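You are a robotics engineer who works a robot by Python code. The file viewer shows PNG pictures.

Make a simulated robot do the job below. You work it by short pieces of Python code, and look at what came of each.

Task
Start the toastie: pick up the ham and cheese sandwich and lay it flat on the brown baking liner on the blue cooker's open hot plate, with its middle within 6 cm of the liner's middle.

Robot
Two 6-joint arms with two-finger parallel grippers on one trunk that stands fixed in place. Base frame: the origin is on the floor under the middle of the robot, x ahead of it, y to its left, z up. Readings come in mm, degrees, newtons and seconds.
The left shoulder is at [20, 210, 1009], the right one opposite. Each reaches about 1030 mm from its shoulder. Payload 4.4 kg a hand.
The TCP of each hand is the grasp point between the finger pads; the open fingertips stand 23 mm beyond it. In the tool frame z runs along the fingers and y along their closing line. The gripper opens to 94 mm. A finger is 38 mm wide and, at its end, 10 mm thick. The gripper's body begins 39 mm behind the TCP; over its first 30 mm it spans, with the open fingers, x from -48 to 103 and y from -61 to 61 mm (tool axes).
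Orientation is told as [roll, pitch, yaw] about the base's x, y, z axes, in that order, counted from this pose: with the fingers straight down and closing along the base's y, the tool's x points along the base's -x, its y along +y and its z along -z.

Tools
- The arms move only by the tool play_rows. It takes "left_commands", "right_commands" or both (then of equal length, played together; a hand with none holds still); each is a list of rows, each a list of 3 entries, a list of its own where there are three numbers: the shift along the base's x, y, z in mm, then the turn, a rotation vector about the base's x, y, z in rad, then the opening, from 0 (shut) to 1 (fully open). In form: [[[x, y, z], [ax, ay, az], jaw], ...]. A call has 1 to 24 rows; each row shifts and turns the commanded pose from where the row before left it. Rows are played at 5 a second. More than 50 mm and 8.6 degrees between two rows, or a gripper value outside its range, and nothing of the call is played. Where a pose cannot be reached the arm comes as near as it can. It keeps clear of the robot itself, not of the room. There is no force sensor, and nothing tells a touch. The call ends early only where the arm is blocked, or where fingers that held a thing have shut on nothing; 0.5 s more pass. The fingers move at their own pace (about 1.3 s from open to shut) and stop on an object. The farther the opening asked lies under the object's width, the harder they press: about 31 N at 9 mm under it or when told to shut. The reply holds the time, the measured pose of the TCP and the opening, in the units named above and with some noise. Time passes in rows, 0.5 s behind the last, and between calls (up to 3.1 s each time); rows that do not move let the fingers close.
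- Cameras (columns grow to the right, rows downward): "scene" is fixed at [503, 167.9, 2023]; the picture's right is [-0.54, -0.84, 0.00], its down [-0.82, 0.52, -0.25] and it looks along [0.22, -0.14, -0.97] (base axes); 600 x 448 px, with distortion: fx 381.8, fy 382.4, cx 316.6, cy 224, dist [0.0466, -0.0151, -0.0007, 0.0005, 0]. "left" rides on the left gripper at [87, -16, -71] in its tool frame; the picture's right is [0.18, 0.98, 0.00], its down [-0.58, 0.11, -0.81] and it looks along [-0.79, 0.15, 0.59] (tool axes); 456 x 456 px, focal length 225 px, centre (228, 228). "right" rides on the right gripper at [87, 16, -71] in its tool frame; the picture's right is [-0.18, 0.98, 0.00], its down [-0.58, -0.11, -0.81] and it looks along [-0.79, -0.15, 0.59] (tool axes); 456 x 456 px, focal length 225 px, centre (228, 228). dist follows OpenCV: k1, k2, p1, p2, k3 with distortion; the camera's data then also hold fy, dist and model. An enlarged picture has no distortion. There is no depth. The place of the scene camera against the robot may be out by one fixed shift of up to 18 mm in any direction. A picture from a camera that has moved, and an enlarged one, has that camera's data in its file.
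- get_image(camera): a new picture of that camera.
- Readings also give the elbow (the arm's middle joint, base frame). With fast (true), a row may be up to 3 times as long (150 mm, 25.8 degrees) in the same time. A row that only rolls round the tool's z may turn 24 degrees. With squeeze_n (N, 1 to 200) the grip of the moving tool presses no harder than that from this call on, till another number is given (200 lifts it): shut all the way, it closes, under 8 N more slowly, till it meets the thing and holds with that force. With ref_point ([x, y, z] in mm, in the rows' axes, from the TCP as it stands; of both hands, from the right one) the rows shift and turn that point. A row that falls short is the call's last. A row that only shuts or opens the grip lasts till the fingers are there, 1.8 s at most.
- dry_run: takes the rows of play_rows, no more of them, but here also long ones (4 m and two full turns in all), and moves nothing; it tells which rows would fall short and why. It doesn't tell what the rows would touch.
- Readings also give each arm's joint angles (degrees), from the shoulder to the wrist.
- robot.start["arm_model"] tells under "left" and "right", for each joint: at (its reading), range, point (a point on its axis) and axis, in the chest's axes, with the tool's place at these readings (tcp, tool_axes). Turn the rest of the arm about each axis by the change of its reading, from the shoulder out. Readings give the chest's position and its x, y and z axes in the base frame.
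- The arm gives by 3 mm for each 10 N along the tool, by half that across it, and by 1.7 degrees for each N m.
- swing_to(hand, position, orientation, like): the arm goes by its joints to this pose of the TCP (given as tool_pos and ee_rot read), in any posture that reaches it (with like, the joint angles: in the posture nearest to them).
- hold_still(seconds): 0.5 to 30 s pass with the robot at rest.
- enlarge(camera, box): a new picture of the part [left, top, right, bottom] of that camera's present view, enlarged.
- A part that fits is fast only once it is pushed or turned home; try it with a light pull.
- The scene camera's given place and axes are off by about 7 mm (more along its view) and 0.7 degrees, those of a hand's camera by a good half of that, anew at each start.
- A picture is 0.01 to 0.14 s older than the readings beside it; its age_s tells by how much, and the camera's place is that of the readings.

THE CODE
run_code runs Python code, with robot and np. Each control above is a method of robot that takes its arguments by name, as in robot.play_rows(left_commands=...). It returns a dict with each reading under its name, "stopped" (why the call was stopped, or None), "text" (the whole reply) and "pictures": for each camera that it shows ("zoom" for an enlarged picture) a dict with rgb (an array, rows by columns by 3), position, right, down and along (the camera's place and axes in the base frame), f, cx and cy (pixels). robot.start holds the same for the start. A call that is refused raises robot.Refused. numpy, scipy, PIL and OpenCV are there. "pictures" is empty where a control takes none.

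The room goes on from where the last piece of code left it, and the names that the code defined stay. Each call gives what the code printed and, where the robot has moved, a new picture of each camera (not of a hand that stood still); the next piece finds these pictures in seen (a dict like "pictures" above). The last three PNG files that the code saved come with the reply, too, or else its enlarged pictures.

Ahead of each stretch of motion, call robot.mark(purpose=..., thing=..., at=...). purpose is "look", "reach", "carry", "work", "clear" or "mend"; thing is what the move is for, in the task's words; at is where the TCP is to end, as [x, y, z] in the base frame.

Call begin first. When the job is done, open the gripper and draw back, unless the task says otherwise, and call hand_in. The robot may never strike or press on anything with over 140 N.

Request:
begin()

```text
The code runs in /workdir/runs/start0.
t: 0.0
left_tool_pos: [565.3, 278.8, 1164.8]
left_ee_rot: [-0.1, -0.1, -0.1]
left_finger_gap: 94.1
left_joint angles: [-11.9, 17.6, 0.0, 97.5, -20.8, 70.3, 19.9]
left_elbow: [195.1, 322.1, 1429.0]
right_tool_pos: [536.5, -211.4, 1165.8]
right_ee_rot: [-0.1, 0.0, 0.0]
right_finger_gap: 94.0
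right_joint angles: [-19.6, 16.1, 0.0, 103.0, -20.2, 69.1, 28.2]
right_elbow: [179.1, -305.4, 1440.0]
chest position: [0.4, 1.1, 1009.6]
chest axes: [[1.0, 0.0, 0.0], [0.0, 1.0, 0.0], [0.0, 0.0, 1.0]]
at 0 s; pictures: scene, right, left
```

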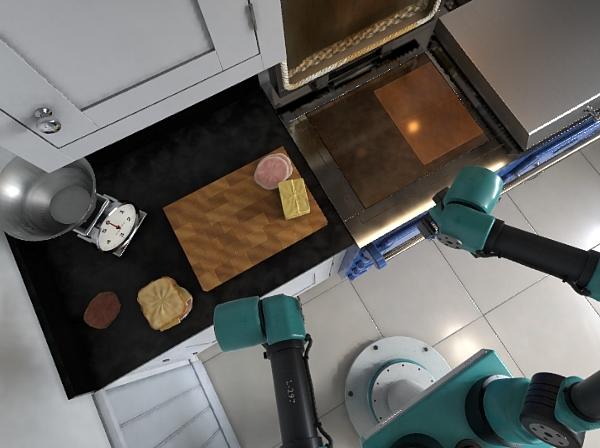

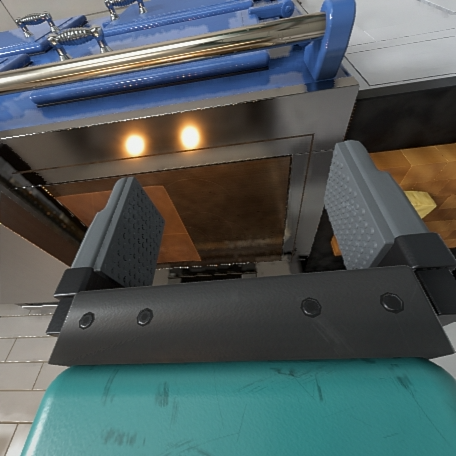

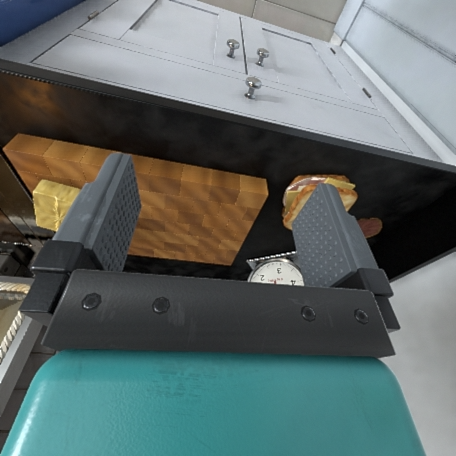

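```python
from PIL import Image
import cv2
S=robot.start
for k,v in S.items():
    if k not in('pictures','text'): print(k,v)
for k,p in S['pictures'].items():
    print(k,{a:b for a,b in p.items() if a!='rgb'})
z1=robot.enlarge(camera='scene',box=[115,255,215,355])
z2=robot.enlarge(camera='left',box=[260,150,400,290])
z3=robot.enlarge(camera='scene',box=[270,0,550,250])
print({a:b for a,b in z1['pictures']['zoom'].items() if a!='rgb'}, z1['pictures']['zoom']['rgb'].shape)
```

```text
stopped None
t 0.0
left_tool_pos [565.3, 278.8, 1164.8]
left_ee_rot [-0.1, -0.1, -0.1]
left_finger_gap 94.1
left_joint angles [-11.9, 17.6, 0.0, 97.5, -20.8, 70.3, 19.9]
left_elbow [195.1, 322.1, 1429.0]
right_tool_pos [536.5, -211.4, 1165.8]
right_ee_rot [-0.1, 0.0, 0.0]
right_finger_gap 94.0
right_joint angles [-19.6, 16.1, 0.0, 103.0, -20.2, 69.1, 28.2]
right_elbow [179.1, -305.4, 1440.0]
chest position [0.4, 1.1, 1009.6]
chest axes [[1.0, 0.0, 0.0], [0.0, 1.0, 0.0], [0.0, 0.0, 1.0]]
arm_model {'left': {'at': [-11.93, 17.61, 0.0, 97.49, -20.79, 70.32, 19.9], 'range': [[-129.0, 129.0], [-84.0, 118.0], [0.0, 0.0], [2.0, 147.0], [-164.0, 164.0], [-115.0, 115.0], [-172.0, 172.0]], 'point': [[20.0, 148.4, -167.7], [20.0, 209.6, 0.0], [61.5, 247.2, 128.6], [196.7, 323.1, 419.8], [318.7, 294.4, 416.3], [565.9, 279.8, 332.1], [566.1, 279.7, 262.1]], 'axis': [[0.0, 0.3429, 0.9394], [0.2068, 0.9191, -0.3355], [0.0, 0.0, 0.0], [0.2068, 0.9191, -0.3355], [-0.886, 0.3214, 0.3342], [0.3406, 0.9402, -0.0011], [-0.0021, 0.0019, 1.0]], 'slides': [False, False, False, False, False, False, False], 'tcp': [566.3, 279.5, 155.1], 'tool_axes': [[-1.0, 0.0003, -0.0021], [0.0003, 1.0, -0.0019], [0.0021, -0.0019, -1.0]]}, 'right': {'at': [-19.57, 16.1, 0.0, 103.02, -20.23, 69.1, 28.22], 'range': [[-129.0, 129.0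], [-84.0, 118.0], [0.0, 0.0], [2.0, 147.0], [-164.0, 164.0], [-115.0, 115.0], [-172.0, 172.0]], 'point': [[20.0, -148.4, -167.7], [20.0, -209.6, 0.0], [56.7, -243.6, 131.1], [179.3, -306.6, 430.8], [295.7, -260.2, 424.4], [536.4, -211.2, 334.6], [536.4, -211.2, 264.6]], 'axis': [[0.0, 0.3429, -0.9394], [-0.335, 0.8851, 0.3231], [0.0, 0.0, 0.0], [-0.335, 0.8851, 0.3231], [0.8232, 0.4418, -0.3568], [-0.4729, 0.8811, 0.0], [-0.0001, 0.0, -1.0]], 'slides': [False, False, False, False, False, False, False], 'tcp': [536.4, -211.2, 157.6], 'tool_axes': [[-1.0, 0.0, 0.0001], [0.0, 1.0, 0.0], [-0.0001, 0.0, -1.0]]}}
scene {'position': array([ 503. ,  167.9, 2023. ]), 'right': array([-0.5361, -0.8442,  0.    ]), 'down': array([-0.8163,  0.5184, -0.2549]), 'along': array([ 0.2152, -0.1366, -0.967 ]), 'f': 381.8, 'cx': 316.6, 'cy': 224.0, 'fy': 382.4, 'dist': array([ 0.0466, -0.0151, -0.0007,  0.0005,  0.    ]), 'model': 'radial', 'age_s': 0.107}
right {'position': array([ 448.6, -195.1, 1236. ]), 'right': array([ 1.841e-01,  9.829e-01, -9.000e-04]), 'down': array([ 0.5815, -0.1082,  0.8063]), 'along': array([ 0.7924, -0.1489, -0.5915]), 'f': 225.2, 'cx': 228.0, 'cy': 228.0, 'age_s': 0.094}
left {'position': array([ 479.3,  264.9, 1233.7]), 'right': array([-0.1838,  0.983 , -0.0036]), 'down': array([0.5798, 0.1114, 0.8071]), 'along': array([ 0.7937,  0.1463, -0.5904]), 'f': 225.2, 'cx': 228.0, 'cy': 228.0, 'age_s': 0.102}
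{'position': array([ 503. ,  167.9, 2023. ]), 'right': array([-0.5361, -0.8442,  0.    ]), 'down': array([-0.8163,  0.5184, -0.2549]), 'along': array([ 0.2152, -0.1366, -0.967 ]), 'f': 1721.0, 'cx': 976.6, 'cy': -138.5, 'age_s': 0.107} (447, 600, 3)
at 0 s; pictures: 002_zoom.png, 003_zoom.png, 004_zoom.png
```

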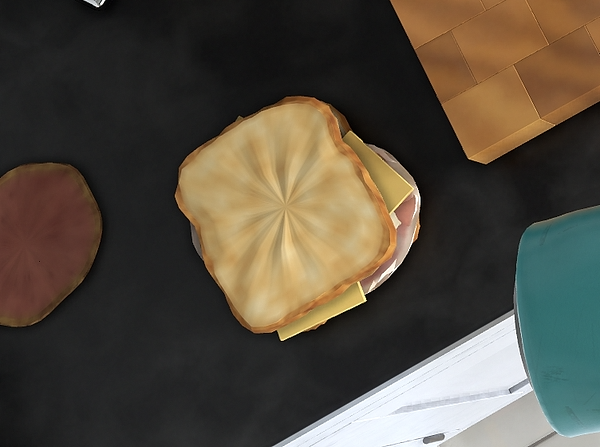

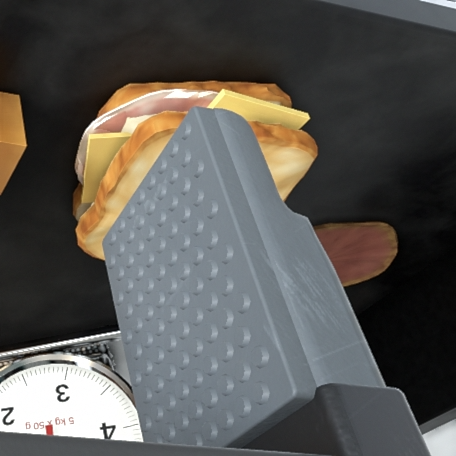

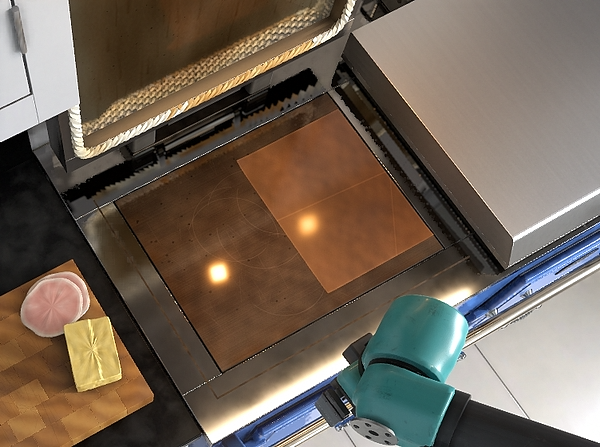

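```python
def ray(p,u,v):
    if 'dist' in p:
        K=np.array([[p['f'],0,p['cx']],[0,p['fy'],p['cy']],[0,0,1]])
        x,y=cv2.undistortPoints(np.array([[[u,v]]],float),K,np.array(p['dist']))[0,0]
    else:
        x=(u-p['cx'])/p['f'];y=(v-p['cy'])/p['f']
    d=np.array(p['right'])*x+np.array(p['down'])*y+np.array(p['along'])
    return np.array(p['position'],float),d/np.linalg.norm(d)
def onz(p,u,v,z):
    o,d=ray(p,u,v);return o+d*(z-o[2])/d[2]
def tri(*obs):
    A=np.zeros((3,3));b=np.zeros(3);R=[]
    for p,u,v in obs:
        o,d=ray(p,u,v);M=np.eye(3)-np.outer(d,d);A+=M;b+=M@o;R.append((o,M))
    x=np.linalg.solve(A,b)
    return x.round(1),[round(float(np.linalg.norm(M@(x-o))),1) for o,M in R]
def proj(p,X):
    d=np.array(X,float)-p['position'];c=np.array([d@p['right'],d@p['down'],d@p['along']])
    if 'dist' in p:
        K=np.array([[p['f'],0,p['cx']],[0,p['fy'],p['cy']],[0,0,1]])
        return cv2.projectPoints(c[None],np.zeros(3),np.zeros(3),K,np.array(p['dist']))[0][0,0]
    return np.array([p['cx']+p['f']*c[0]/c[2],p['cy']+p['f']*c[1]/c[2]])
Z1,Z2,Z3=[z['pictures']['zoom'] for z in(z1,z2,z3)]
P0=S['pictures']
print(tri((Z1,281,339),(Z2,309,115)))
print(tri((Z1,365,299),(Z2,223,91)))
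print(tri((Z1,412,189),(Z2,88,137)))
print('board',tri((Z1,468,157),(Z2,24,139)),tri((Z1,484,164),(Z2,21,96)))
Z4=robot.enlarge(camera='right',box=[20,130,330,300])['pictures']['zoom']
Z5=robot.enlarge(camera='left',box=[0,100,290,290])['pictures']['zoom']
Z6=robot.enlarge(camera='scene',box=[140,130,370,320])['pictures']['zoom']
```

```text
(array([716.5, 537. , 931.8]), [3.6, 3.6])
(array([711.3, 483.5, 928.8]), [3.2, 3.2])
(array([756.5, 427. , 928.5]), [1.6, 1.6])
board (array([752.3, 385.5, 941.9]), [1.7, 1.7]) (array([750.4, 386. , 908.8]), [2.1, 2.1])
at 0 s; pictures: 005_zoom.png, 006_zoom.png, 007_zoom.png
```

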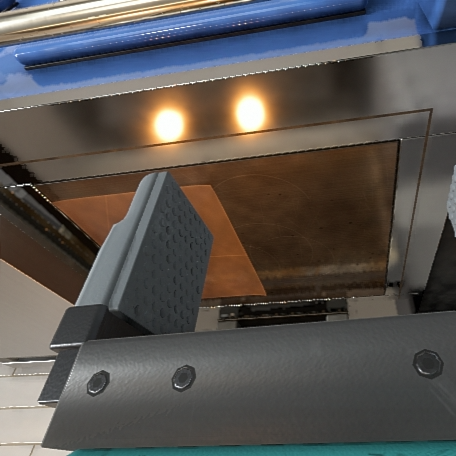

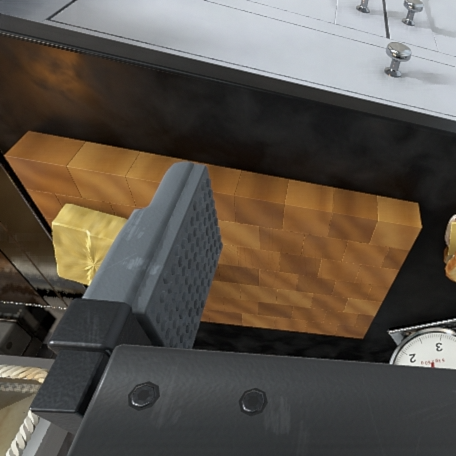

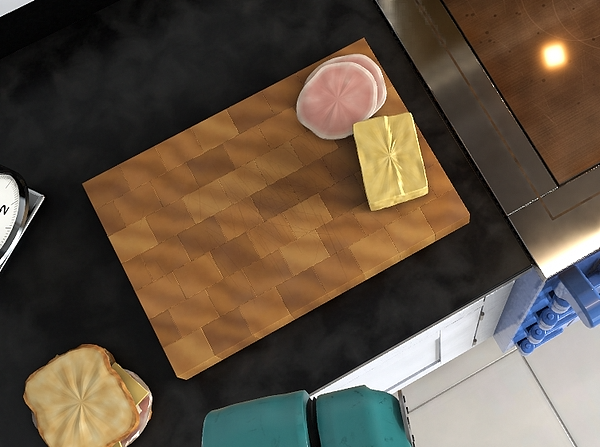

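```python
print('liner',tri((Z3,328,293),(Z4,211,185)),tri((Z3,236,160),(Z4,266,294)),tri((Z3,440,236),(Z4,52,201)))
print('plate',tri((Z3,222,372),(Z4,399,140)),tri((Z3,114,202),(Z4,387,294)))
print('board',tri((Z6,82,184),(Z5,364,338)),tri((Z6,176,371),(Z5,421,228)),tri((Z6,186,380),(Z5,418,203)),tri((Z6,470,213),(Z5,5,156)),tri((Z6,469,223),(Z5,29,131)))
for z in (910,925,935):
    c=[onz(Z3,*q,z) for q in [(328,293),(236,160),(337,109),(438,236)]]
    print(z,np.round(c),np.mean(c,0))
for q in [(178,165),(176,198),(215,275),(245,325),(262,333),(290,322),(370,278),(393,255),(392,220),(345,140),(338,108),(300,96),(240,118)]:
    print(q,onz(Z1,*q,947).round())
Z7=robot.enlarge(camera='scene',box=[130,268,200,338])['pictures']['zoom']
Z8=robot.enlarge(camera='left',box=[276,160,366,250])['pictures']['zoom']
Z9=robot.enlarge(camera='scene',box=[360,45,500,175])['pictures']['zoom']
```

```text
liner (array([ 733.4, -380.3,  900.7]), [0.2, 0.2]) (array([1033.1, -389.7,  909. ]), [0.6, 0.6]) (array([ 713.2, -607.7,  909.6]), [0.5, 0.5])
plate (array([ 708.6, -136.4,  905. ]), [6.2, 6.2]) (array([1074.2, -148.8,  914.5]), [6.1, 6.1])
board (array([1020.7,  372.2,  953.7]), [2.5, 2.5]) (array([757. , 385.5, 943.2]), [3.7, 3.7]) (array([749.6, 385.1, 908.9]), [1.6, 1.6]) (array([731. , -16.8, 952.6]), [1.6, 1.6]) (array([728.9, -15.1, 914.6]), [1.5, 1.5])
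910 [[ 731. -376.  910.]
 [1033. -390.  910.]
 [1021. -611.  910.]
 [ 715. -605.  910.]] [ 874.95848524 -495.25796741  910.        ]
925 [[ 728. -368.  925.]
 [1026. -382.  925.]
 [1014. -600.  925.]
 [ 712. -595.  925.]] [ 869.94556765 -486.3205285   925.        ]
935 [[ 726. -363.  935.]
 [1021. -377.  935.]
 [1009. -593.  935.]
 [ 710. -588.  935.]] [ 866.60362259 -480.36223589  935.        ]
(178, 165) [843. 536. 947.]
(176, 198) [826. 546. 947.]
(215, 275) [771. 546. 947.]
(245, 325) [735. 544. 947.]
(262, 333) [725. 537. 947.]
(290, 322) [722. 520. 947.]
(370, 278) [719. 467. 947.]
(393, 255) [724. 449. 947.]
(392, 220) [743. 440. 947.]
(345, 140) [802. 442. 947.]
(338, 108) [822. 437. 947.]
(300, 96) [841. 454. 947.]
(240, 118) [849. 491. 947.]
at 0 s; pictures: 008_zoom.png, 009_zoom.png, 010_zoom.png
```

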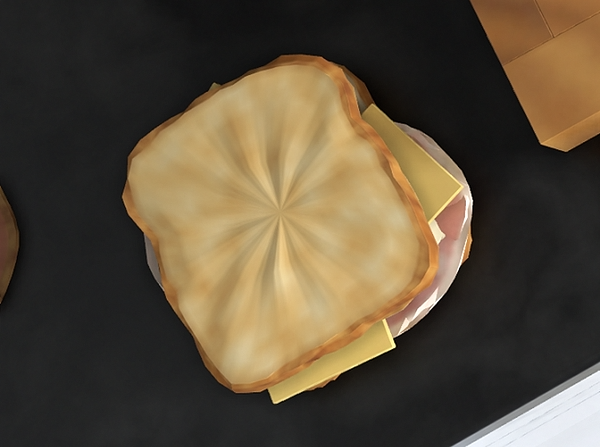

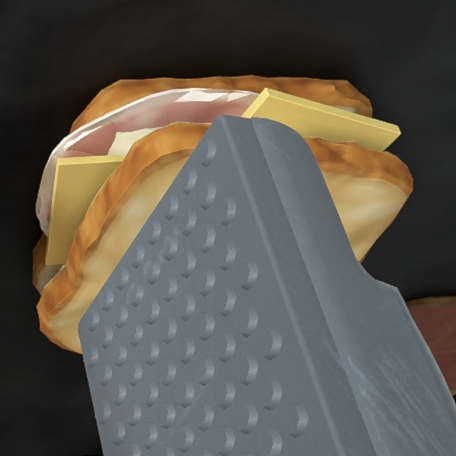

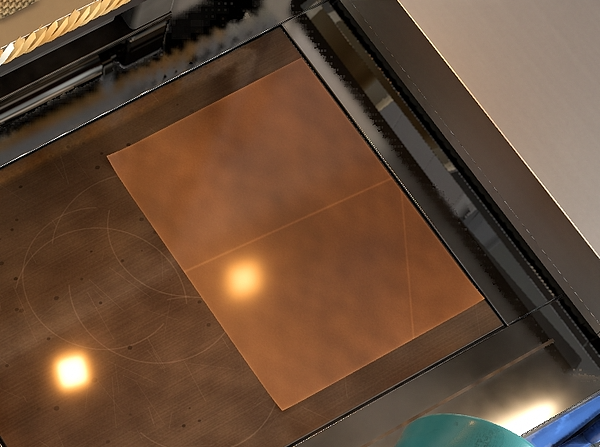

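```python
from scipy.spatial.transform import Rotation as Rot
from scipy.optimize import least_squares
np.set_printoptions(suppress=True,precision=2,linewidth=150)
sc=P0['scene'];L0=P0['left']
print('edge scene',onz(Z7,447,446,910),onz(Z7,599,361,910),onz(Z1,272,446,910),onz(Z1,512,309,910),onz(Z6,535,265,910),onz(sc,69,398,910))
print('edge left',onz(Z2,330,3,910),onz(Z2,455,36,910),onz(Z5,455,133,910),onz(Z5,100,50,910))
print('bottom slice',[onz(Z8,*q,911) for q in[(120,80),(230,76),(350,82)]])
print('centre top',[onz(Z7,280,210,z) for z in(940,950)])
print('scale base',[onz(sc,*q,915) for q in[(146,213),(120,257),(79,237)]])
print('dial',tri((sc,118,227),(L0,277,279)))
for z in(1050,1100,1150): print('bowl',z,[onz(sc,*q,z) for q in[(96,190),(80,226),(45,241),(10,235),(0,180)]])
print('knob',tri((Z1,434,439),(L0,253,85)))
for z in(1350,1450): print('wall cab',[onz(sc,*q,z) for q in[(50,172),(283,62)]])
AM=S['arm_model'];CH=np.array(S['chest position'])
def fk(h,q,allp=False):
    m=AM[h];R=np.eye(3);t=np.zeros(3);pts=[]
    for i in range(7):
        a=np.array(m['axis'][i]);p=np.array(m['point'][i]);pts.append(R@p+t+CH)
        if np.linalg.norm(a)<.5: continue
        r=Rot.from_rotvec(a/np.linalg.norm(a)*np.radians(q[i]-m['at'][i])).as_matrix()
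        t=t+R@(p-r@p);R=R@r
    P=R@np.array(m['tcp'])+t+CH;T=R@np.array(m['tool_axes']).T
    return (P,T,np.array(pts)) if allp else (P,T)
def ik(h,P,T,q0):
    idx=[0,1,3,4,5,6];rg=np.array(AM[h]['range'])[idx]
    def f(x):
        q=np.zeros(7);q[idx]=x;p,t=fk(h,q)
        return np.r_[p-P,300*Rot.from_matrix(t@T.T).as_rotvec()]
    r=least_squares(f,np.clip(np.array(q0)[idx],rg[:,0]+.01,rg[:,1]-.01),bounds=(rg[:,0],rg[:,1]))
    q=np.zeros(7);q[idx]=r.x;return q,np.linalg.norm(r.fun)
T0=np.diag([-1.,1,-1])
def Trpy(r): return Rot.from_euler('xyz',r,degrees=True).as_matrix()@T0
def rpy(T): return Rot.from_matrix(T@T0.T).as_euler('xyz',degrees=True)
def Tside(yaw,pitch,s=1):
    y,p=np.radians([yaw,pitch]);z=np.array([np.cos(y)*np.cos(p),np.sin(y)*np.cos(p),-np.sin(p)]);x=s*np.array([-np.sin(y),np.cos(y),0])
    return np.c_[x,np.cross(z,x),z]
rng=np.random.default_rng(0)
def allik(h,P,T,n=30):
    out=[];rg=np.array(AM[h]['range'])
    for i in range(n):
        q,e=ik(h,P,T,rng.uniform(rg[:,0],rg[:,1]))
        if e<1 and not any(np.abs(q-o).max()<2 for o in out): out.append(q)
    return out
for s in(1,-1):
    for P,y,p in[([640,488,930],0,0),([640,488,930],15,0),([840,-495,965],0,20),([780,-495,965],0,50)]:
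        print(s,P,y,p)
        for q in allik('right',np.array(P),Tside(y,p,s),16): print('   ',q.round(),fk('right',q,1)[2][3].round())
```

```text
edge scene [665.92 486.46 910.  ] [662.   413.57 910.  ] [669.33 574.71 910.  ] [662.06 411.44 910.  ] [640.6  -55.38 910.  ] [700.49 817.63 910.  ]
edge left [660.52 522.   910.  ] [666.25 600.05 910.  ] [655.12 393.5  910.  ] [639.85  77.5  910.  ]
bottom slice [array([728.3, 444.5, 911. ]), array([719.14, 482.73, 911.  ]), array([713.58, 526.93, 911.  ])]
centre top [array([787.63, 493.42, 940.  ]), array([785.  , 490.41, 950.  ])]
scale base [array([1052.55,  425.24,  915.  ]), array([972.  , 546.59, 915.  ]), array([1089.6 ,  620.78,  915.  ])]
dial (array([1021.5,  496.2,  983.7]), [4.5, 4.5])
bowl 1050 [array([1113.13,  476.37, 1050.  ]), array([1043.86,  551.67, 1050.  ]), array([1053.92,  641.42, 1050.  ]), array([1115.39,  708.84, 1050.  ]), array([1271.24,  675.34, 1050.  ])]
bowl 1100 [array([1081.78,  460.52, 1100.  ]), array([1016.07,  531.95, 1100.  ]), array([1025.61,  617.09, 1100.  ]), array([1083.92,  681.04, 1100.  ]), array([1231.76,  649.27, 1100.  ])]
bowl 1150 [array([1050.42,  444.67, 1150.  ]), array([ 988.28,  512.22, 1150.  ]), array([ 997.3 ,  592.76, 1150.  ]), array([1052.45,  653.25, 1150.  ]), array([1192.29,  623.19, 1150.  ])]
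knob (array([ 565.3,  357.6, 1107.3]), [78.0, 78.0])
wall cab [array([1001.78,  437.13, 1350.  ]), array([ 976.32,  -51.65, 1350.  ])]
wall cab [array([ 927.67,  397.13, 1450.  ]), array([ 905.99,  -19.03, 1450.  ])]
1 [640, 488, 930] 0 0
    [ -52.   95.    0.   48. -122.   68. -141.] [ 305.  161. 1061.]
    [-56.  99.   0.  20.  72. -61.  14.] [ 273.  186. 1036.]
1 [640, 488, 930] 15 0
    [-55.  90.   0.  41.  57. -51.  31.] [ 286.  167. 1103.]
    [ -48.   88.    0.   61. -140.   60. -129.] [ 332.  129. 1105.]
1 [840, -495, 965] 0 20
    [ 17.  47.   0.  82. -25. -22.  89.] [ 373. -408. 1246.]
    [ 23.  48.   0.  65. 103.  16. -40.] [ 364. -444. 1225.]
1 [780, -495, 965] 0 50
    [ 15.  41.   0.  82. -21.  15.  86.] [ 346. -401. 1287.]
-1 [640, 488, 930] 0 0
    [ -56.   99.    0.   20.   72.  -61. -166.] [ 273.  186. 1036.]
    [ -52.   95.    0.   48. -122.   68.   39.] [ 305.  161. 1061.]
-1 [640, 488, 930] 15 0
    [ -55.   90.    0.   41.   57.  -51. -149.] [ 286.  167. 1103.]
    [ -48.   88.    0.   61. -140.   60.   51.] [ 332.  129. 1105.]
-1 [840, -495, 965] 0 20
    [ 17.  47.   0.  82. -25. -22. -91.] [ 373. -408. 1246.]
    [ 23.  48.   0.  65. 103.  16. 140.] [ 364. -444. 1225.]
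-1 [780, -495, 965] 0 50
    [ 15.  41.   0.  82. -21.  15. -94.] [ 346. -401. 1287.]
at 0 s; pictures: none, as the robot has not moved
```

```python
F1=robot.enlarge(camera='right',box=[290,120,456,286])['pictures']['zoom']
F2=robot.enlarge(camera='left',box=[10,140,210,340])['pictures']['zoom']
print(F1['position'],F2['position'])
q=np.array([-55,90,0,41,57,-51,31.])
for P,y,p in[([560,475,930],10,0),([635,488,930],10,0),([625,470,1030],10,0),([700,200,1060],-5,0),([770,-100,1060],-20,5),([820,-400,1030],-33,12),([845,-472,965],-35,20),([830,-460,965],-35,35),([810,-445,965],-35,50),([760,-410,965],-35,50)]:
    q,e=ik('right',np.array(P),Tside(y,p),q);print(P,y,p,q.round(),round(e,1),fk('right',q,1)[2][[3,5]].round().tolist())
```

```text
[ 448.6 -195.1 1236. ] [ 479.3  264.9 1233.7]
[560, 475, 930] 10 0 [-61.  85.   0.  55.  61. -64.  36.] 0.0 [[248.0, 177.0, 1150.0], [386.0, 444.0, 930.0]]
[635, 488, 930] 10 0 [-56.  92.   0.  37.  62. -55.  26.] 0.0 [[280.0, 174.0, 1091.0], [461.0, 457.0, 930.0]]
[625, 470, 1030] 10 0 [-57.  80.   0.  47.  64. -55.  24.] 0.0 [[273.0, 149.0, 1180.0], [451.0, 439.0, 1030.0]]
[700, 200, 1060] -5 0 [-43.  60.   0.  80.  54. -66.  39.] 0.0 [[331.0, -2.0, 1294.0], [524.0, 215.0, 1060.0]]
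[770, -100, 1060] -20 5 [-22.  47.   0.  91.  49. -62.  41.] 0.0 [[366.0, -179.0, 1326.0], [604.0, -40.0, 1075.0]]
[820, -400, 1030] -33 12 [  2.  44.   0.  80.  49. -45.  34.] 0.0 [[377.0, -326.0, 1291.0], [675.0, -306.0, 1067.0]]
[845, -472, 965] -35 20 [ 10.  51.   0.  68.  59. -34.  24.] 0.0 [[402.0, -360.0, 1237.0], [709.0, -377.0, 1026.0]]
[830, -460, 965] -35 35 [ 12.  48.   0.  65.  95. -29. -10.] 0.0 [[387.0, -378.0, 1249.0], [711.0, -377.0, 1067.0]]
[810, -445, 965] -35 50 [ 14.  46.   0.  64. 125. -34. -37.] 0.0 [[377.0, -391.0, 1254.0], [717.0, -380.0, 1101.0]]
[760, -410, 965] -35 50 [ 11.  41.   0.  77. 114. -33. -24.] 0.0 [[351.0, -381.0, 1294.0], [667.0, -345.0, 1101.0]]
at 0 s; pictures: 011_zoom.png, 012_zoom.png
```

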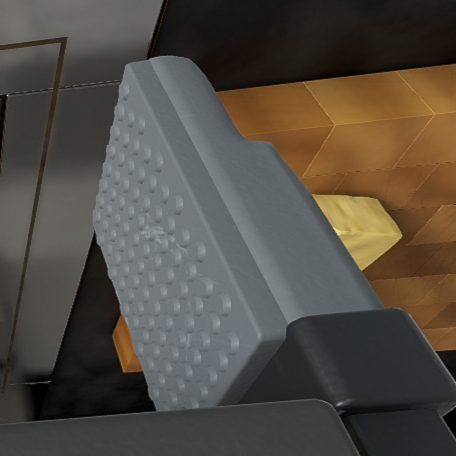

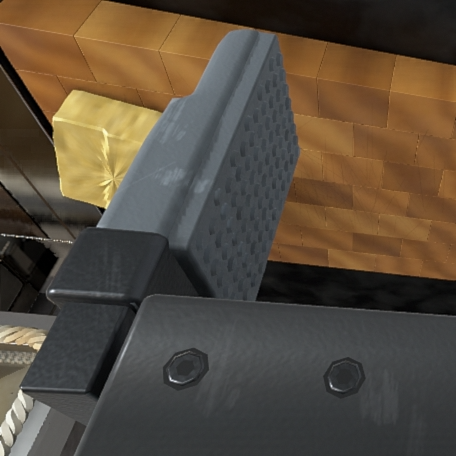

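```python
def toolray(p,h,R,u,v):
    P=np.array(R[h+'_tool_pos']);T=Trpy(R[h+'_ee_rot']);o,d=ray(p,u,v);return T.T@(o-P),T.T@d
def toolpl(p,h,R,u,v,ax,val):
    o,d=toolray(p,h,R,u,v);return o+d*(val-o[ax])/d[ax]
print([toolpl(F1,'right',S,*q,1,47) for q in[(125,66),(94,222),(262,340),(156,408)]])
print([toolpl(F2,'left',S,*q,1,-47) for q in[(277,35),(299,152),(188,252),(256,298)]])
print([toolpl(F1,'right',S,*q,0,x) for q,x in[((185,57),14),((243,140),16),((270,143),16),((385,308),19),((405,310),21)]])
from scipy.interpolate import PchipInterpolator
CMD={h:[np.array(S[h+'_tool_pos'],float),Trpy(S[h+'_ee_rot']),1.0] for h in('left','right')}
def path(h,wps,n=None):
    """wps: list of (row index, pos, T, jaw); smooth interpolation from the commanded pose"""
    P,T,j=CMD[h]
    ts=[0]+[w[0] for w in wps]
    X=np.array([np.r_[P,0,0,0,j]]+[np.r_[w[1],Rot.from_matrix(w[2]@T.T).as_rotvec(),w[3]] for w in wps])
    f=PchipInterpolator([-1]+ts+[ts[-1]+1],np.vstack([X[0],X,X[-1]]))
    rows=[];pp,pt=P,T;poses=[]
    for k in range(1,(n or ts[-1])+1):
        x=f(min(k,ts[-1]));t=Rot.from_rotvec(x[3:6]).as_matrix()@T
        rows.append([(x[:3]-pp).tolist(),Rot.from_matrix(t@pt.T).as_rotvec().tolist(),float(np.clip(x[6],0,1))]);pp,pt=x[:3],t;poses.append([pp,pt,rows[-1][2]])
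    print(h,'rows',len(rows),'max step',round(max(np.linalg.norm(r[0]) for r in rows),1),round(np.degrees(max(np.linalg.norm(r[1]) for r in rows)),1))
    return rows,poses
def play(left=None,right=None,**kw):
    global LAST
    a={}
    if left:a['left_commands']=left[0]
    if right:a['right_commands']=right[0]
    r=robot.play_rows(**a,**kw);LAST=r
    if left:CMD['left']=left[1][-1]
    if right:CMD['right']=right[1][-1]
    print(r['text']);return r
TL=Trpy([0,0,-3])
pl=path('left',[(8,[705,455,1075],TL,0.8)])
print(robot.dry_run(left_commands=pl[0])['text'])
```

```text
[array([31.45, 47.  ,  5.68]), array([ 1.39, 47.  ,  4.18]), array([ 32.11,  47.  , -39.21]), array([  0.57,  47.  , -31.02])]
[array([ 12.91, -47.  ,  21.64]), array([-24.48, -47.  ,  21.98]), array([ 12.65, -47.  , -30.23]), array([-25.63, -47.  , -19.7 ])]
[array([14.  , 66.61, 29.03]), array([16.  , 66.41,  4.23]), array([16.  , 69.62,  2.83]), array([ 19.  ,  68.3 , -29.22]), array([ 21.  ,  68.53, -30.91])]
left rows 8 max step 44.5 0.5
every row is in reach
at 0 s; pictures: scene
```

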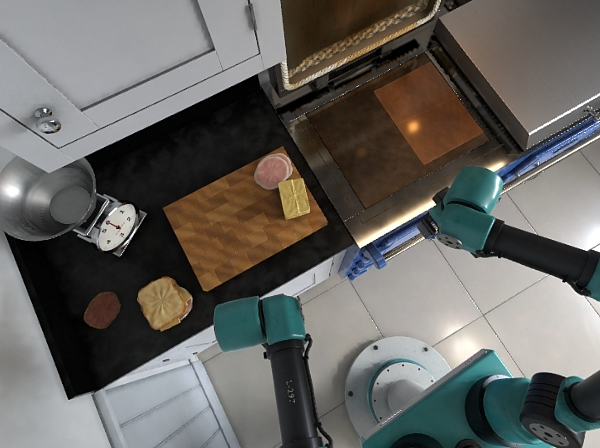

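```python
F3=robot.enlarge(camera='right',box=[40,160,206,326])['pictures']['zoom']
F4=robot.enlarge(camera='left',box=[260,160,426,326])['pictures']['zoom']
```

```text
at 0 s; pictures: 015_zoom.png, 016_zoom.png
```

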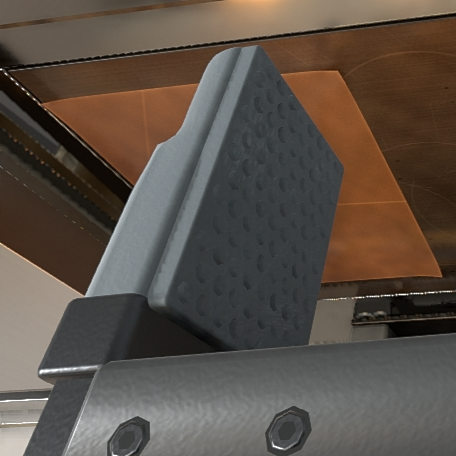

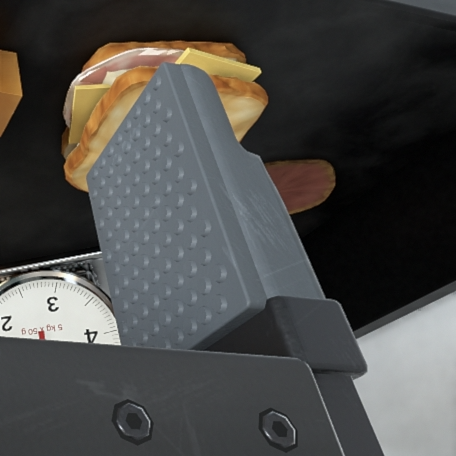

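```python
obs={'right':[(F1,126,65,1,1,0),(F1,93,222,-1,1,0),(F1,262,340,1,1,1),(F3,259,46,1,-1,0),(F3,344,168,-1,-1,0),(F3,165,303,1,-1,1)],
'left':[(F2,277,34,1,-1,0),(F2,300,152,-1,-1,0),(F2,188,252,1,-1,1),(F4,163,63,1,1,0),(F4,86,174,-1,1,0),(F4,247,307,1,1,1)]}
def res(x):
    out=[]
    for i,h in enumerate(('left','right')):
        dt=x[6*i:6*i+3];dr=Rot.from_rotvec(np.radians(x[6*i+3:6*i+6])).as_matrix()
        for p,u,v,sx,sy,b in obs[h]:
            o,d=toolray(p,h,S,u,v);o=o+dt;d=dr@d
            X=np.array([sx*(x[14] if b else x[12]),sy*47.2,x[13] if b else 22.5])
            out+=list(np.cross(X-o,d)/0.5)
        out+=list(dt/4)+list(x[6*i+3:6*i+6]/.35)
    return np.array(out)
r=least_squares(res,np.r_[np.zeros(12),18.5,-28,18.5]);print(r.x,np.round(r.fun,1))
```

```text
[  3.86  -0.82   2.31  -0.15  -0.06   0.19  -5.18  -4.22   5.93  -0.08   0.08   0.25  18.19 -28.48  18.24] [ 0.1  0.1  0.1 -0.2 -0.3 -0.3  0.2 -0.5  0.  -0.2 -0.1 -0.1  0.2  0.6 -0.2  0.2  0.1  0.3  1.  -0.2  0.6 -0.4 -0.2  0.5  0.1  0.2 -0.  -0.2  0.1
 -0.3 -0.1  0.  -0.1  0.6 -0.3  0.2 -0.1 -0.3 -0.3 -0.1  0.3  0.2 -1.3 -1.1  1.5 -0.2  0.2  0.7]
at 0 s; pictures: none, as the robot has not moved
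```

```python
CAL={'left':r.x[:6].copy(),'right':r.x[6:12].copy()}
def fix(p,h,R):
    T=Trpy(R[h+'_ee_rot']);c=CAL[h];D=T@Rot.from_rotvec(np.radians(c[3:])).as_matrix()@T.T
    q=dict(p);q['position']=p['position']+T@c[:3]
    for k in('right','down','along'):q[k]=D@p[k]
    return q
robot.mark(purpose='reach',thing='ham and cheese sandwich',at=[885,487,939])
R1=play(left=pl)
A1=fix(robot.enlarge(camera='left',box=[120,60,330,270])['pictures']['zoom'],'left',R1)
A2=fix(robot.enlarge(camera='left',box=[100,0,356,120])['pictures']['zoom'],'left',R1)
```

```text
t: 2.0
left_tool_pos: [706.2, 455.2, 1075.7]
left_ee_rot: [0.0, 0.1, -2.9]
left_finger_gap: 75.2
left_joint angles: [6.7, 38.5, 0.0, 65.8, -20.7, 74.2, -4.1]
left_elbow: [341.7, 363.8, 1314.5]
right_tool_pos: [536.5, -211.3, 1165.8]
right_ee_rot: [-0.1, 0.0, 0.0]
right_finger_gap: 94.0
right_joint angles: [-19.6, 16.1, 0.0, 103.0, -20.2, 69.1, 28.2]
right_elbow: [179.1, -305.4, 1440.0]
left joints allow a turn about the tool's z of: [160.0, -170.0]
chest position: [0.4, 1.1, 1009.6]
chest axes: [[1.0, 0.0, 0.0], [0.0, 1.0, 0.0], [0.0, 0.0, 1.0]]
at 2 s; pictures: scene, left, 018_zoom.png, 019_zoom.png
```

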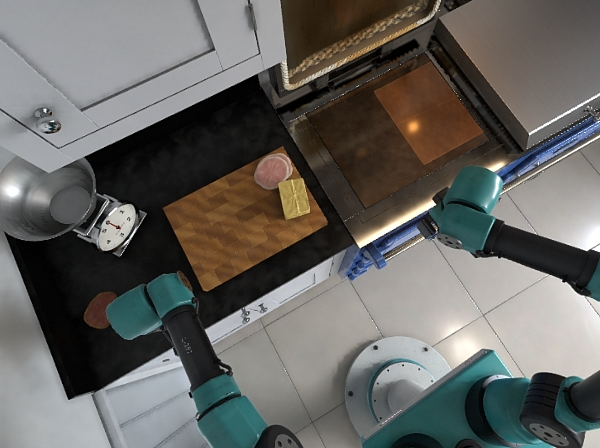

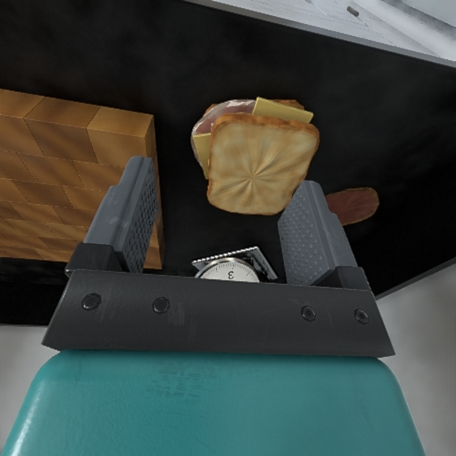

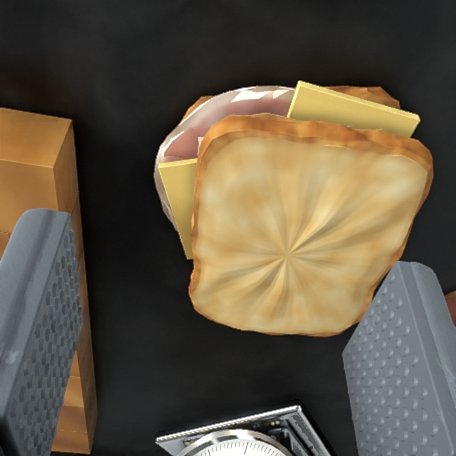

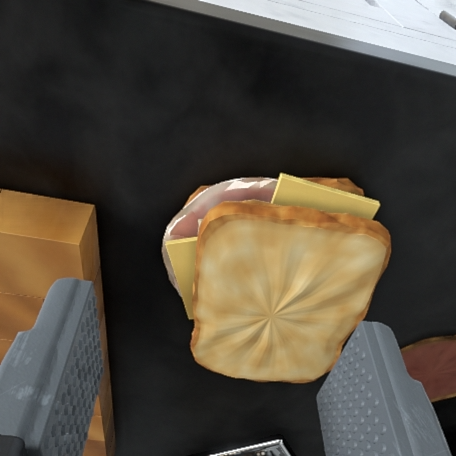

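```python
Z2f,Z5f,Z8f,L0f=[fix(p,'left',S) for p in(Z2,Z5,Z8,L0)];L1=fix(seen['left'],'left',R1)
print('board bot',tri((A1,72,119),(Z2f,20,95)),tri((A2,95,205),(Z5f,418,203)))
print('board top',tri((A1,53,167),(Z2f,25,141)),tri((A2,78,245),(Z5f,421,228)))
print('cheese',tri((A1,299,81),(Z8f,266,88)),tri((A1,419,114),(Z8f,399,125)),tri((A1,159,165),(Z8f,56,164)))
print('bottom slice',tri((A1,381,87),(Z8f,349,81)),tri((A1,202,97),(Z8f,121,80)))
print('centre',tri((A1,289,256),(Z7,280,210)))
print('cheese sc',tri((A1,298,86),(Z7,392,345)),tri((A1,420,119),(Z7,274,399)),tri((A1,159,166),(Z7,461,186)))
for z in(905,910):
  print('edge',z,[onz(A2,*q,z) for q in[(148,0),(300,37),(455,76)]],[onz(Z2f,*q,z) for q in[(325,1),(455,36)]])
for q in [(225,116),(300,121),(400,136),(432,160),(405,250),(358,320),(335,335),(280,336),(230,328),(195,308),(189,290),(192,230),(197,150)]:
    print(q,onz(A1,*q,945).round())
```

```text
board bot (array([741.1, 383.8, 913.8]), [0.4, 0.4]) (array([742. , 383.7, 912.7]), [0.4, 0.4])
board top (array([742.2, 382.9, 950.4]), [1.2, 1.2]) (array([741.7, 382.9, 953.9]), [0.3, 0.3])
cheese (array([703.9, 482.7, 930.1]), [0.4, 0.4]) (array([709.9, 537.1, 931.2]), [0.3, 0.3]) (array([749.3, 425.7, 931.3]), [0.4, 0.4])
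bottom slice (array([709.1, 523.3, 912.1]), [0.4, 0.4]) (array([725. , 443.6, 910.2]), [0.3, 0.3])
centre (array([787.9, 495.1, 939.6]), [1.5, 1.5])
cheese sc (array([717.5, 487.9, 904.7]), [0.7, 0.7]) (array([722.7, 544.3, 910.4]), [3.4, 3.4]) (array([758.5, 426. , 919. ]), [1.7, 1.7])
edge 905 [array([654.65, 415.22, 905.  ]), array([657.62, 481.97, 905.  ]), array([661.46, 558.62, 905.  ])] [array([659.26, 520.97, 905.  ]), array([666.04, 603.37, 905.  ])]
edge 910 [array([653.82, 415.8 , 910.  ]), array([656.72, 481.15, 910.  ]), array([660.48, 556.19, 910.  ])] [array([656.44, 517.04, 910.  ]), array([663.12, 598.18, 910.  ])]
(225, 116) [715. 453. 945.]
(300, 121) [713. 484. 945.]
(400, 136) [714. 527. 945.]
(432, 160) [722. 545. 945.]
(405, 250) [772. 554. 945.]
(358, 320) [828. 548. 945.]
(335, 335) [844. 539. 945.]
(280, 336) [849. 504. 945.]
(230, 328) [846. 472. 945.]
(195, 308) [830. 449. 945.]
(189, 290) [816. 444. 945.]
(192, 230) [774. 444. 945.]
(197, 150) [731. 443. 945.]
at 2 s; pictures: none, as the robot has not moved
```

```python
pl=path('left',[(4,[840,486,1025],TL,0.6),(6,[881,493,990],TL,0.6),(9,[884,493,940],TL,0.6)])
print(robot.dry_run(left_commands=pl[0])['text'])
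robot.mark(purpose='reach',thing='ham and cheese sandwich',at=[884,493,940])
R2=play(left=pl)
B1=fix(robot.enlarge(camera='left',box=[90,0,370,280])['pictures']['zoom'],'left',R2)
```

```text
left rows 9 max step 48.8 0.0
left hand would fall short: row 3, 4, 5, 6 (row 3: the arm is stretched; short by 10.0 mm and 0.0 degrees; no clear posture reaches the last pose from here)
t: 3.4
left_tool_pos: [796.4, 477.1, 1043.8]
left_ee_rot: [0.1, -0.1, -2.7]
left_finger_gap: 58.8
left_joint angles: [8.2, 64.3, 0.0, 16.1, -19.9, 96.1, -13.8]
left_elbow: [454.2, 327.4, 1142.4]
left hand out of reach, approached as far as the arm can: row 3 (row 3: the arm is stretched; short by 10.0 mm and 0.0 degrees)
right_tool_pos: [536.4, -211.3, 1165.8]
right_ee_rot: [-0.1, 0.0, 0.0]
right_finger_gap: 94.0
right_joint angles: [-19.6, 16.1, 0.0, 103.0, -20.3, 69.1, 28.2]
right_elbow: [179.1, -305.4, 1440.0]
left joints allow a turn about the tool's z of: [160.0, -180.0]
chest position: [0.4, 1.1, 1009.6]
chest axes: [[1.0, 0.0001, 0.0], [-0.0001, 1.0, 0.0], [0.0, 0.0, 1.0]]
at 3 s; pictures: scene, left, 023_zoom.png
```

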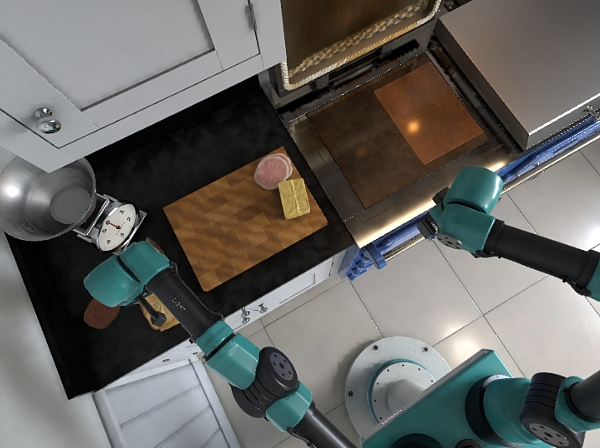

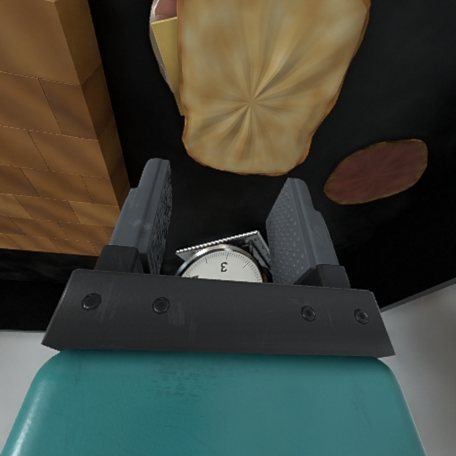

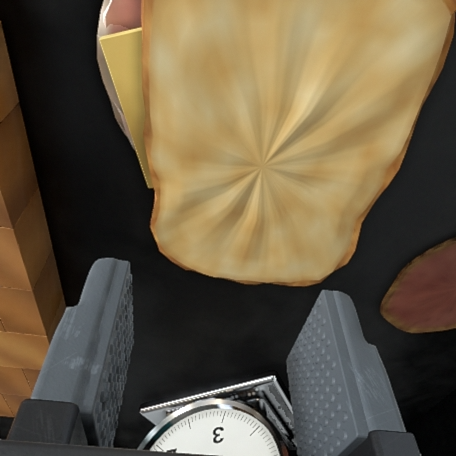

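```python
print('centre',tri((A1,289,256),(B1,262,167)))
print('cheese',tri((A1,159,166),(B1,101,41)),tri((A1,188,258),(B1,149,187)))
print('far corners',tri((A1,335,335),(B1,322,284)),tri((A1,195,308),(B1,159,251)))
for q in [(150,222),(159,251),(185,269),(215,279),(260,285),(300,285),(322,284),(350,262),(360,225)]:
    print(q,onz(B1,*q,946).round(),onz(B1,*q,911).round())
CMD['left']=[np.array(R2['left_tool_pos']),Trpy(R2['left_ee_rot']),0.6]
def TLt(a): return Rot.from_euler('z',-3,degrees=True).as_matrix()@Trpy([0,-a,0])
def tcp_from(T,pt_tool,X): return np.array(X,float)-T@np.array(pt_tool,float)
q=np.array(R2['left_joint angles'])
for a,X in[(22,[864,493,926]),(24,[864,493,926]),(24,[862,493,965]),(26,[862,493,965])]:
    T=TLt(a);P=tcp_from(T,[19,0,23],X);qq,e=ik('left',P,T,q)
    print(a,X,P,qq.round(),round(e,1),'body corner',P+T@[103,0,-39],P+T@[103,0,-54],T[:,2])
```

```text
centre (array([774.2, 491.7, 956.4]), [0.6, 0.6])
cheese (array([749.1, 426. , 931.6]), [0.1, 0.1]) (array([799.2, 442.6, 937. ]), [0.1, 0.1])
far corners (array([825.5, 532.4, 961.3]), [1.5, 1.5]) (array([825. , 448.6, 949.9]), [0.1, 0.1])
(150, 222) [812. 444. 946.] [834. 439. 911.]
(159, 251) [828. 448. 946.] [854. 444. 911.]
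(185, 269) [838. 462. 946.] [866. 461. 911.]
(215, 279) [843. 479. 946.] [872. 482. 911.]
(260, 285) [844. 506. 946.] [873. 514. 911.]
(300, 285) [841. 529. 946.] [869. 542. 911.]
(322, 284) [838. 541. 946.] [866. 557. 911.]
(350, 262) [821. 551. 946.] [846. 569. 911.]
(360, 225) [800. 547. 946.] [820. 564. 911.]
22 [864, 493, 926] [872.99 492.53 954.44] [ 12.  67.   0.  24. -14.  64. -15.] 0.0 body corner [763.03 498.29 952.02] [757.42 498.59 965.93] [ 0.37 -0.02 -0.93]
24 [864, 493, 926] [871.99 492.58 954.74] [ 12.  63.   0.  32. -14.  58. -14.] 0.0 body corner [762.18 498.34 948.47] [756.09 498.66 962.18] [ 0.41 -0.02 -0.91]
24 [862, 493, 965] [869.99 492.58 993.74] [ 11.  63.   0.  27. -14.  63. -15.] 0.0 body corner [760.18 498.34 987.47] [ 754.09  498.66 1001.18] [ 0.41 -0.02 -0.91]
26 [862, 493, 965] [868.98 492.63 994.  ] [ 11.  60.   0.  33. -14.  58. -14.] 0.0 body corner [759.46 498.37 983.9 ] [752.9  498.72 997.38] [ 0.44 -0.02 -0.9 ]
at 3 s; pictures: none, as the robot has not moved
```

```python
def ok(left=None,right=None):
    a={}
    if left:a['left_commands']=left[0]
    if right:a['right_commands']=right[0]
    t=robot.dry_run(**a)['text'];print('DRY:',t);return 'every row is in reach' in t
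def hook(a,X): T=TLt(a);return tcp_from(T,[19,0,23],X),T
pl=path('left',[(4,*hook(20,[836,491,980]),0.6),(7,*hook(20.5,[856,492,929]),0.6)])
if ok(left=pl):
    robot.mark(purpose='reach',thing='ham and cheese sandwich',at=pl[1][-1][0].tolist())
    R3=play(left=pl)
    C1=robot.enlarge(camera='scene',box=[80,220,240,370])['pictures']['zoom']
```

```text
left rows 7 max step 23.2 6.8
DRY: every row is in reach
t: 5.2
left_tool_pos: [866.5, 492.4, 956.7]
left_ee_rot: [0.0, -20.1, -3.3]
left_finger_gap: 55.9
left_joint angles: [11.5, 65.9, 0.0, 25.2, -14.5, 65.5, -15.1]
left_elbow: [453.2, 344.3, 1122.5]
right_tool_pos: [536.5, -211.4, 1165.8]
right_ee_rot: [-0.1, 0.0, 0.0]
right_finger_gap: 94.0
right_joint angles: [-19.6, 16.1, 0.0, 103.0, -20.2, 69.1, 28.2]
right_elbow: [179.1, -305.4, 1440.0]
left joints allow a turn about the tool's z of: [150.0, -180.0]
chest position: [0.4, 1.1, 1009.6]
chest axes: [[1.0, 0.0, 0.0], [0.0, 1.0, 0.0], [0.0, 0.0, 1.0]]
at 5 s; pictures: scene, left, 027_zoom.png
```

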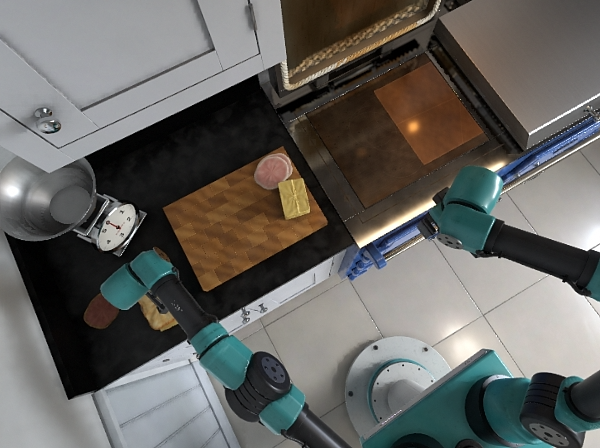

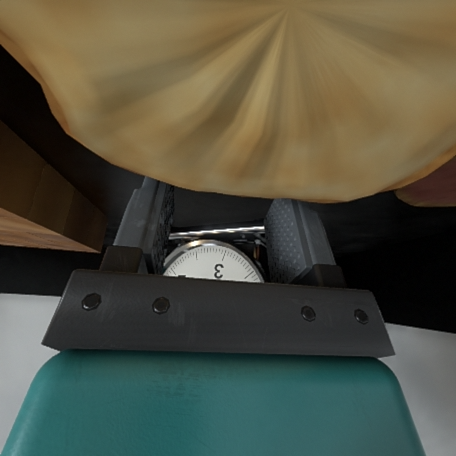

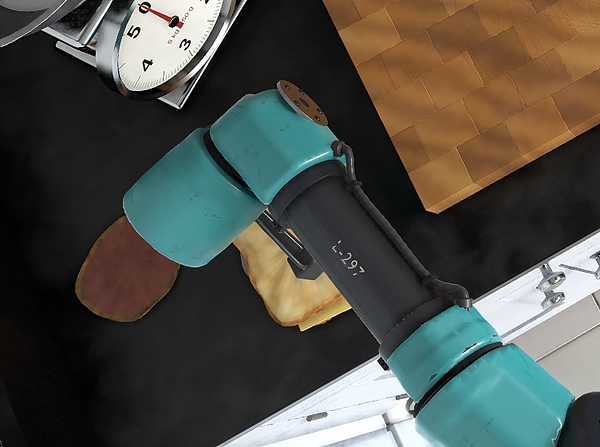

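```python
L3=fix(seen['left'],'left',R3)
print('centre',tri((A1,289,256),(B1,262,167),(L3,290,6)))
pl=path('left',[(3,*hook(13,[834,493,921]),0.6),(9,*hook(0,[770,495,918]),0.6)])
if ok(left=pl):
    robot.mark(purpose='work',thing='ham and cheese sandwich',at=[756,496,941])
    R4=play(left=pl)
    C2=robot.enlarge(camera='scene',box=[110,260,240,380])['pictures']['zoom']
```

```text
centre (array([774.1, 491. , 956.2]), [1.3, 0.4, 1.5])
left rows 9 max step 13.1 3.1
DRY: every row is in reach
t: 7.3
left_tool_pos: [789.7, 493.5, 939.6]
left_ee_rot: [-0.2, -0.1, -3.2]
left_finger_gap: 55.9
left_joint angles: [11.9, 59.7, 0.0, 40.3, -19.9, 76.4, -11.0]
left_elbow: [435.1, 360.2, 1168.4]
right_tool_pos: [536.5, -211.4, 1165.8]
right_ee_rot: [-0.1, 0.0, 0.0]
right_finger_gap: 94.0
right_joint angles: [-19.6, 16.1, 0.0, 103.0, -20.2, 69.1, 28.2]
right_elbow: [179.1, -305.4, 1440.0]
left joints allow a turn about the tool's z of: [160.0, -180.0]
chest position: [0.5, 1.1, 1009.6]
chest axes: [[1.0, 0.0, -0.0001], [0.0, 1.0, 0.0], [0.0001, 0.0, 1.0]]
at 7 s; pictures: scene, left, 031_zoom.png
```

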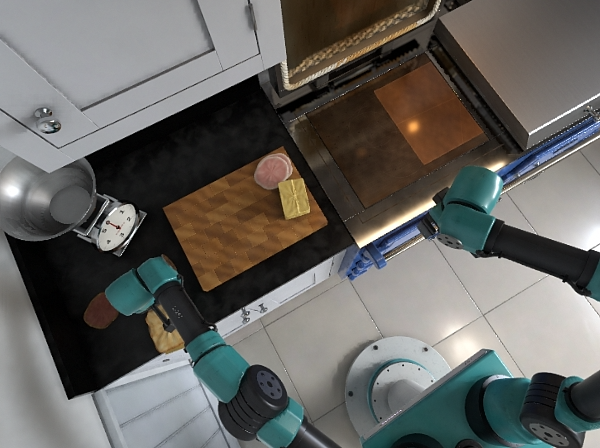

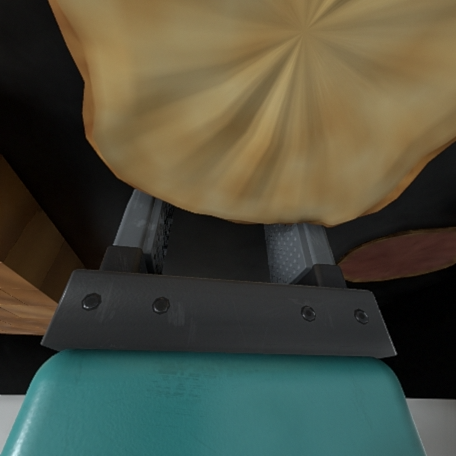

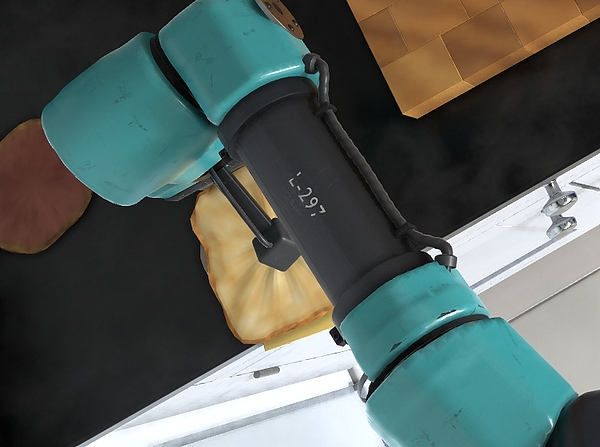

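```python
L4=fix(seen['left'],'left',R4)
print('centre',onz(L4,303,35,956))
for q in[(88,140),(120,180),(180,210),(260,224),(330,226),(380,208)]:print(q,onz(L4,*q,952))
print('cheese corner now',onz(C2,265,350,931),'before',onz(Z7,274,403,931))
print('edge',onz(C2,84,446,911),onz(C2,255,345,911),onz(C2,599,148,911))
print('knobs',tri((C2,559,203),(L0f,254,83)))
```

```text
centre [709.17 498.28 956.  ]
(88, 140) [738.99 449.68 952.  ]
(120, 180) [752.9  454.68 952.  ]
(180, 210) [765.6  473.44 952.  ]
(260, 224) [770.35 505.71 952.  ]
(330, 226) [768.   534.95 952.  ]
(380, 208) [754.9  548.03 952.  ]
cheese corner now [658.2  550.24 931.  ] before [718.32 534.83 931.  ]
edge [672.05 697.84 911.  ] [668.14 561.88 911.  ] [655.82 276.15 911.  ]
knobs (array([659. , 349.5, 723.6]), [1.4, 1.4])
at 7 s; pictures: none, as the robot has not moved
```

```python
pl=path('left',[(5,[755.5,494,941],TL,0.6)])
if ok(left=pl):
    robot.mark(purpose='work',thing='ham and cheese sandwich',at=[755.5,494,941])
    R5=play(left=pl)
    L5=fix(robot.get_image(camera='left')['pictures']['left'],'left',R5)
    pl=path('left',[(2,[763,494,956],TL,0.6),(4,[755,498,1020],TL,0.6),(11,[610,520,1190],TL,0.6)])
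    if ok(left=pl):
        robot.mark(purpose='clear',thing='ham and cheese sandwich',at=[610,520,1190])
        R6=play(left=pl)
        D1=fix(robot.enlarge(camera='left',box=[100,20,280,200])['pictures']['zoom'],'left',R6)
        D2=robot.enlarge(camera='scene',box=[120,280,250,400])['pictures']['zoom']
```

```text
left rows 5 max step 9.9 0.0
DRY: every row is in reach
t: 8.8
left_tool_pos: [755.4, 493.6, 940.5]
left_ee_rot: [-0.2, -0.1, -3.2]
left_finger_gap: 55.9
left_joint angles: [12.5, 52.5, 0.0, 55.7, -20.8, 68.6, -8.6]
left_elbow: [406.7, 377.2, 1217.5]
right_tool_pos: [536.4, -211.4, 1165.8]
right_ee_rot: [-0.1, 0.0, 0.0]
right_finger_gap: 94.0
right_joint angles: [-19.6, 16.1, 0.0, 103.0, -20.2, 69.1, 28.2]
right_elbow: [179.1, -305.4, 1440.0]
left joints allow a turn about the tool's z of: [160.0, -180.0]
chest position: [0.4, 1.1, 1009.6]
chest axes: [[1.0, 0.0, 0.0], [0.0, 1.0, 0.0], [0.0, 0.0, 1.0]]
left rows 11 max step 42.8 0.0
DRY: every row is in reach
t: 11.5
left_tool_pos: [611.9, 521.2, 1188.6]
left_ee_rot: [-0.2, -0.1, -3.2]
left_finger_gap: 55.9
left_joint angles: [9.8, 25.3, 0.0, 69.0, -19.7, 82.5, -11.0]
left_elbow: [249.7, 383.8, 1376.7]
right_tool_pos: [536.4, -211.4, 1165.8]
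right_ee_rot: [-0.1, 0.0, 0.0]
right_finger_gap: 94.0
right_joint angles: [-19.6, 16.1, 0.0, 103.0, -20.2, 69.1, 28.2]
right_elbow: [179.1, -305.4, 1440.0]
left joints allow a turn about the tool's z of: [160.0, -180.0]
chest position: [0.3, 1.1, 1009.6]
chest axes: [[1.0, 0.0, 0.0001], [0.0, 1.0, 0.0], [-0.0001, 0.0, 1.0]]
at 11 s; pictures: scene, left, 038_zoom.png, 039_zoom.png
```

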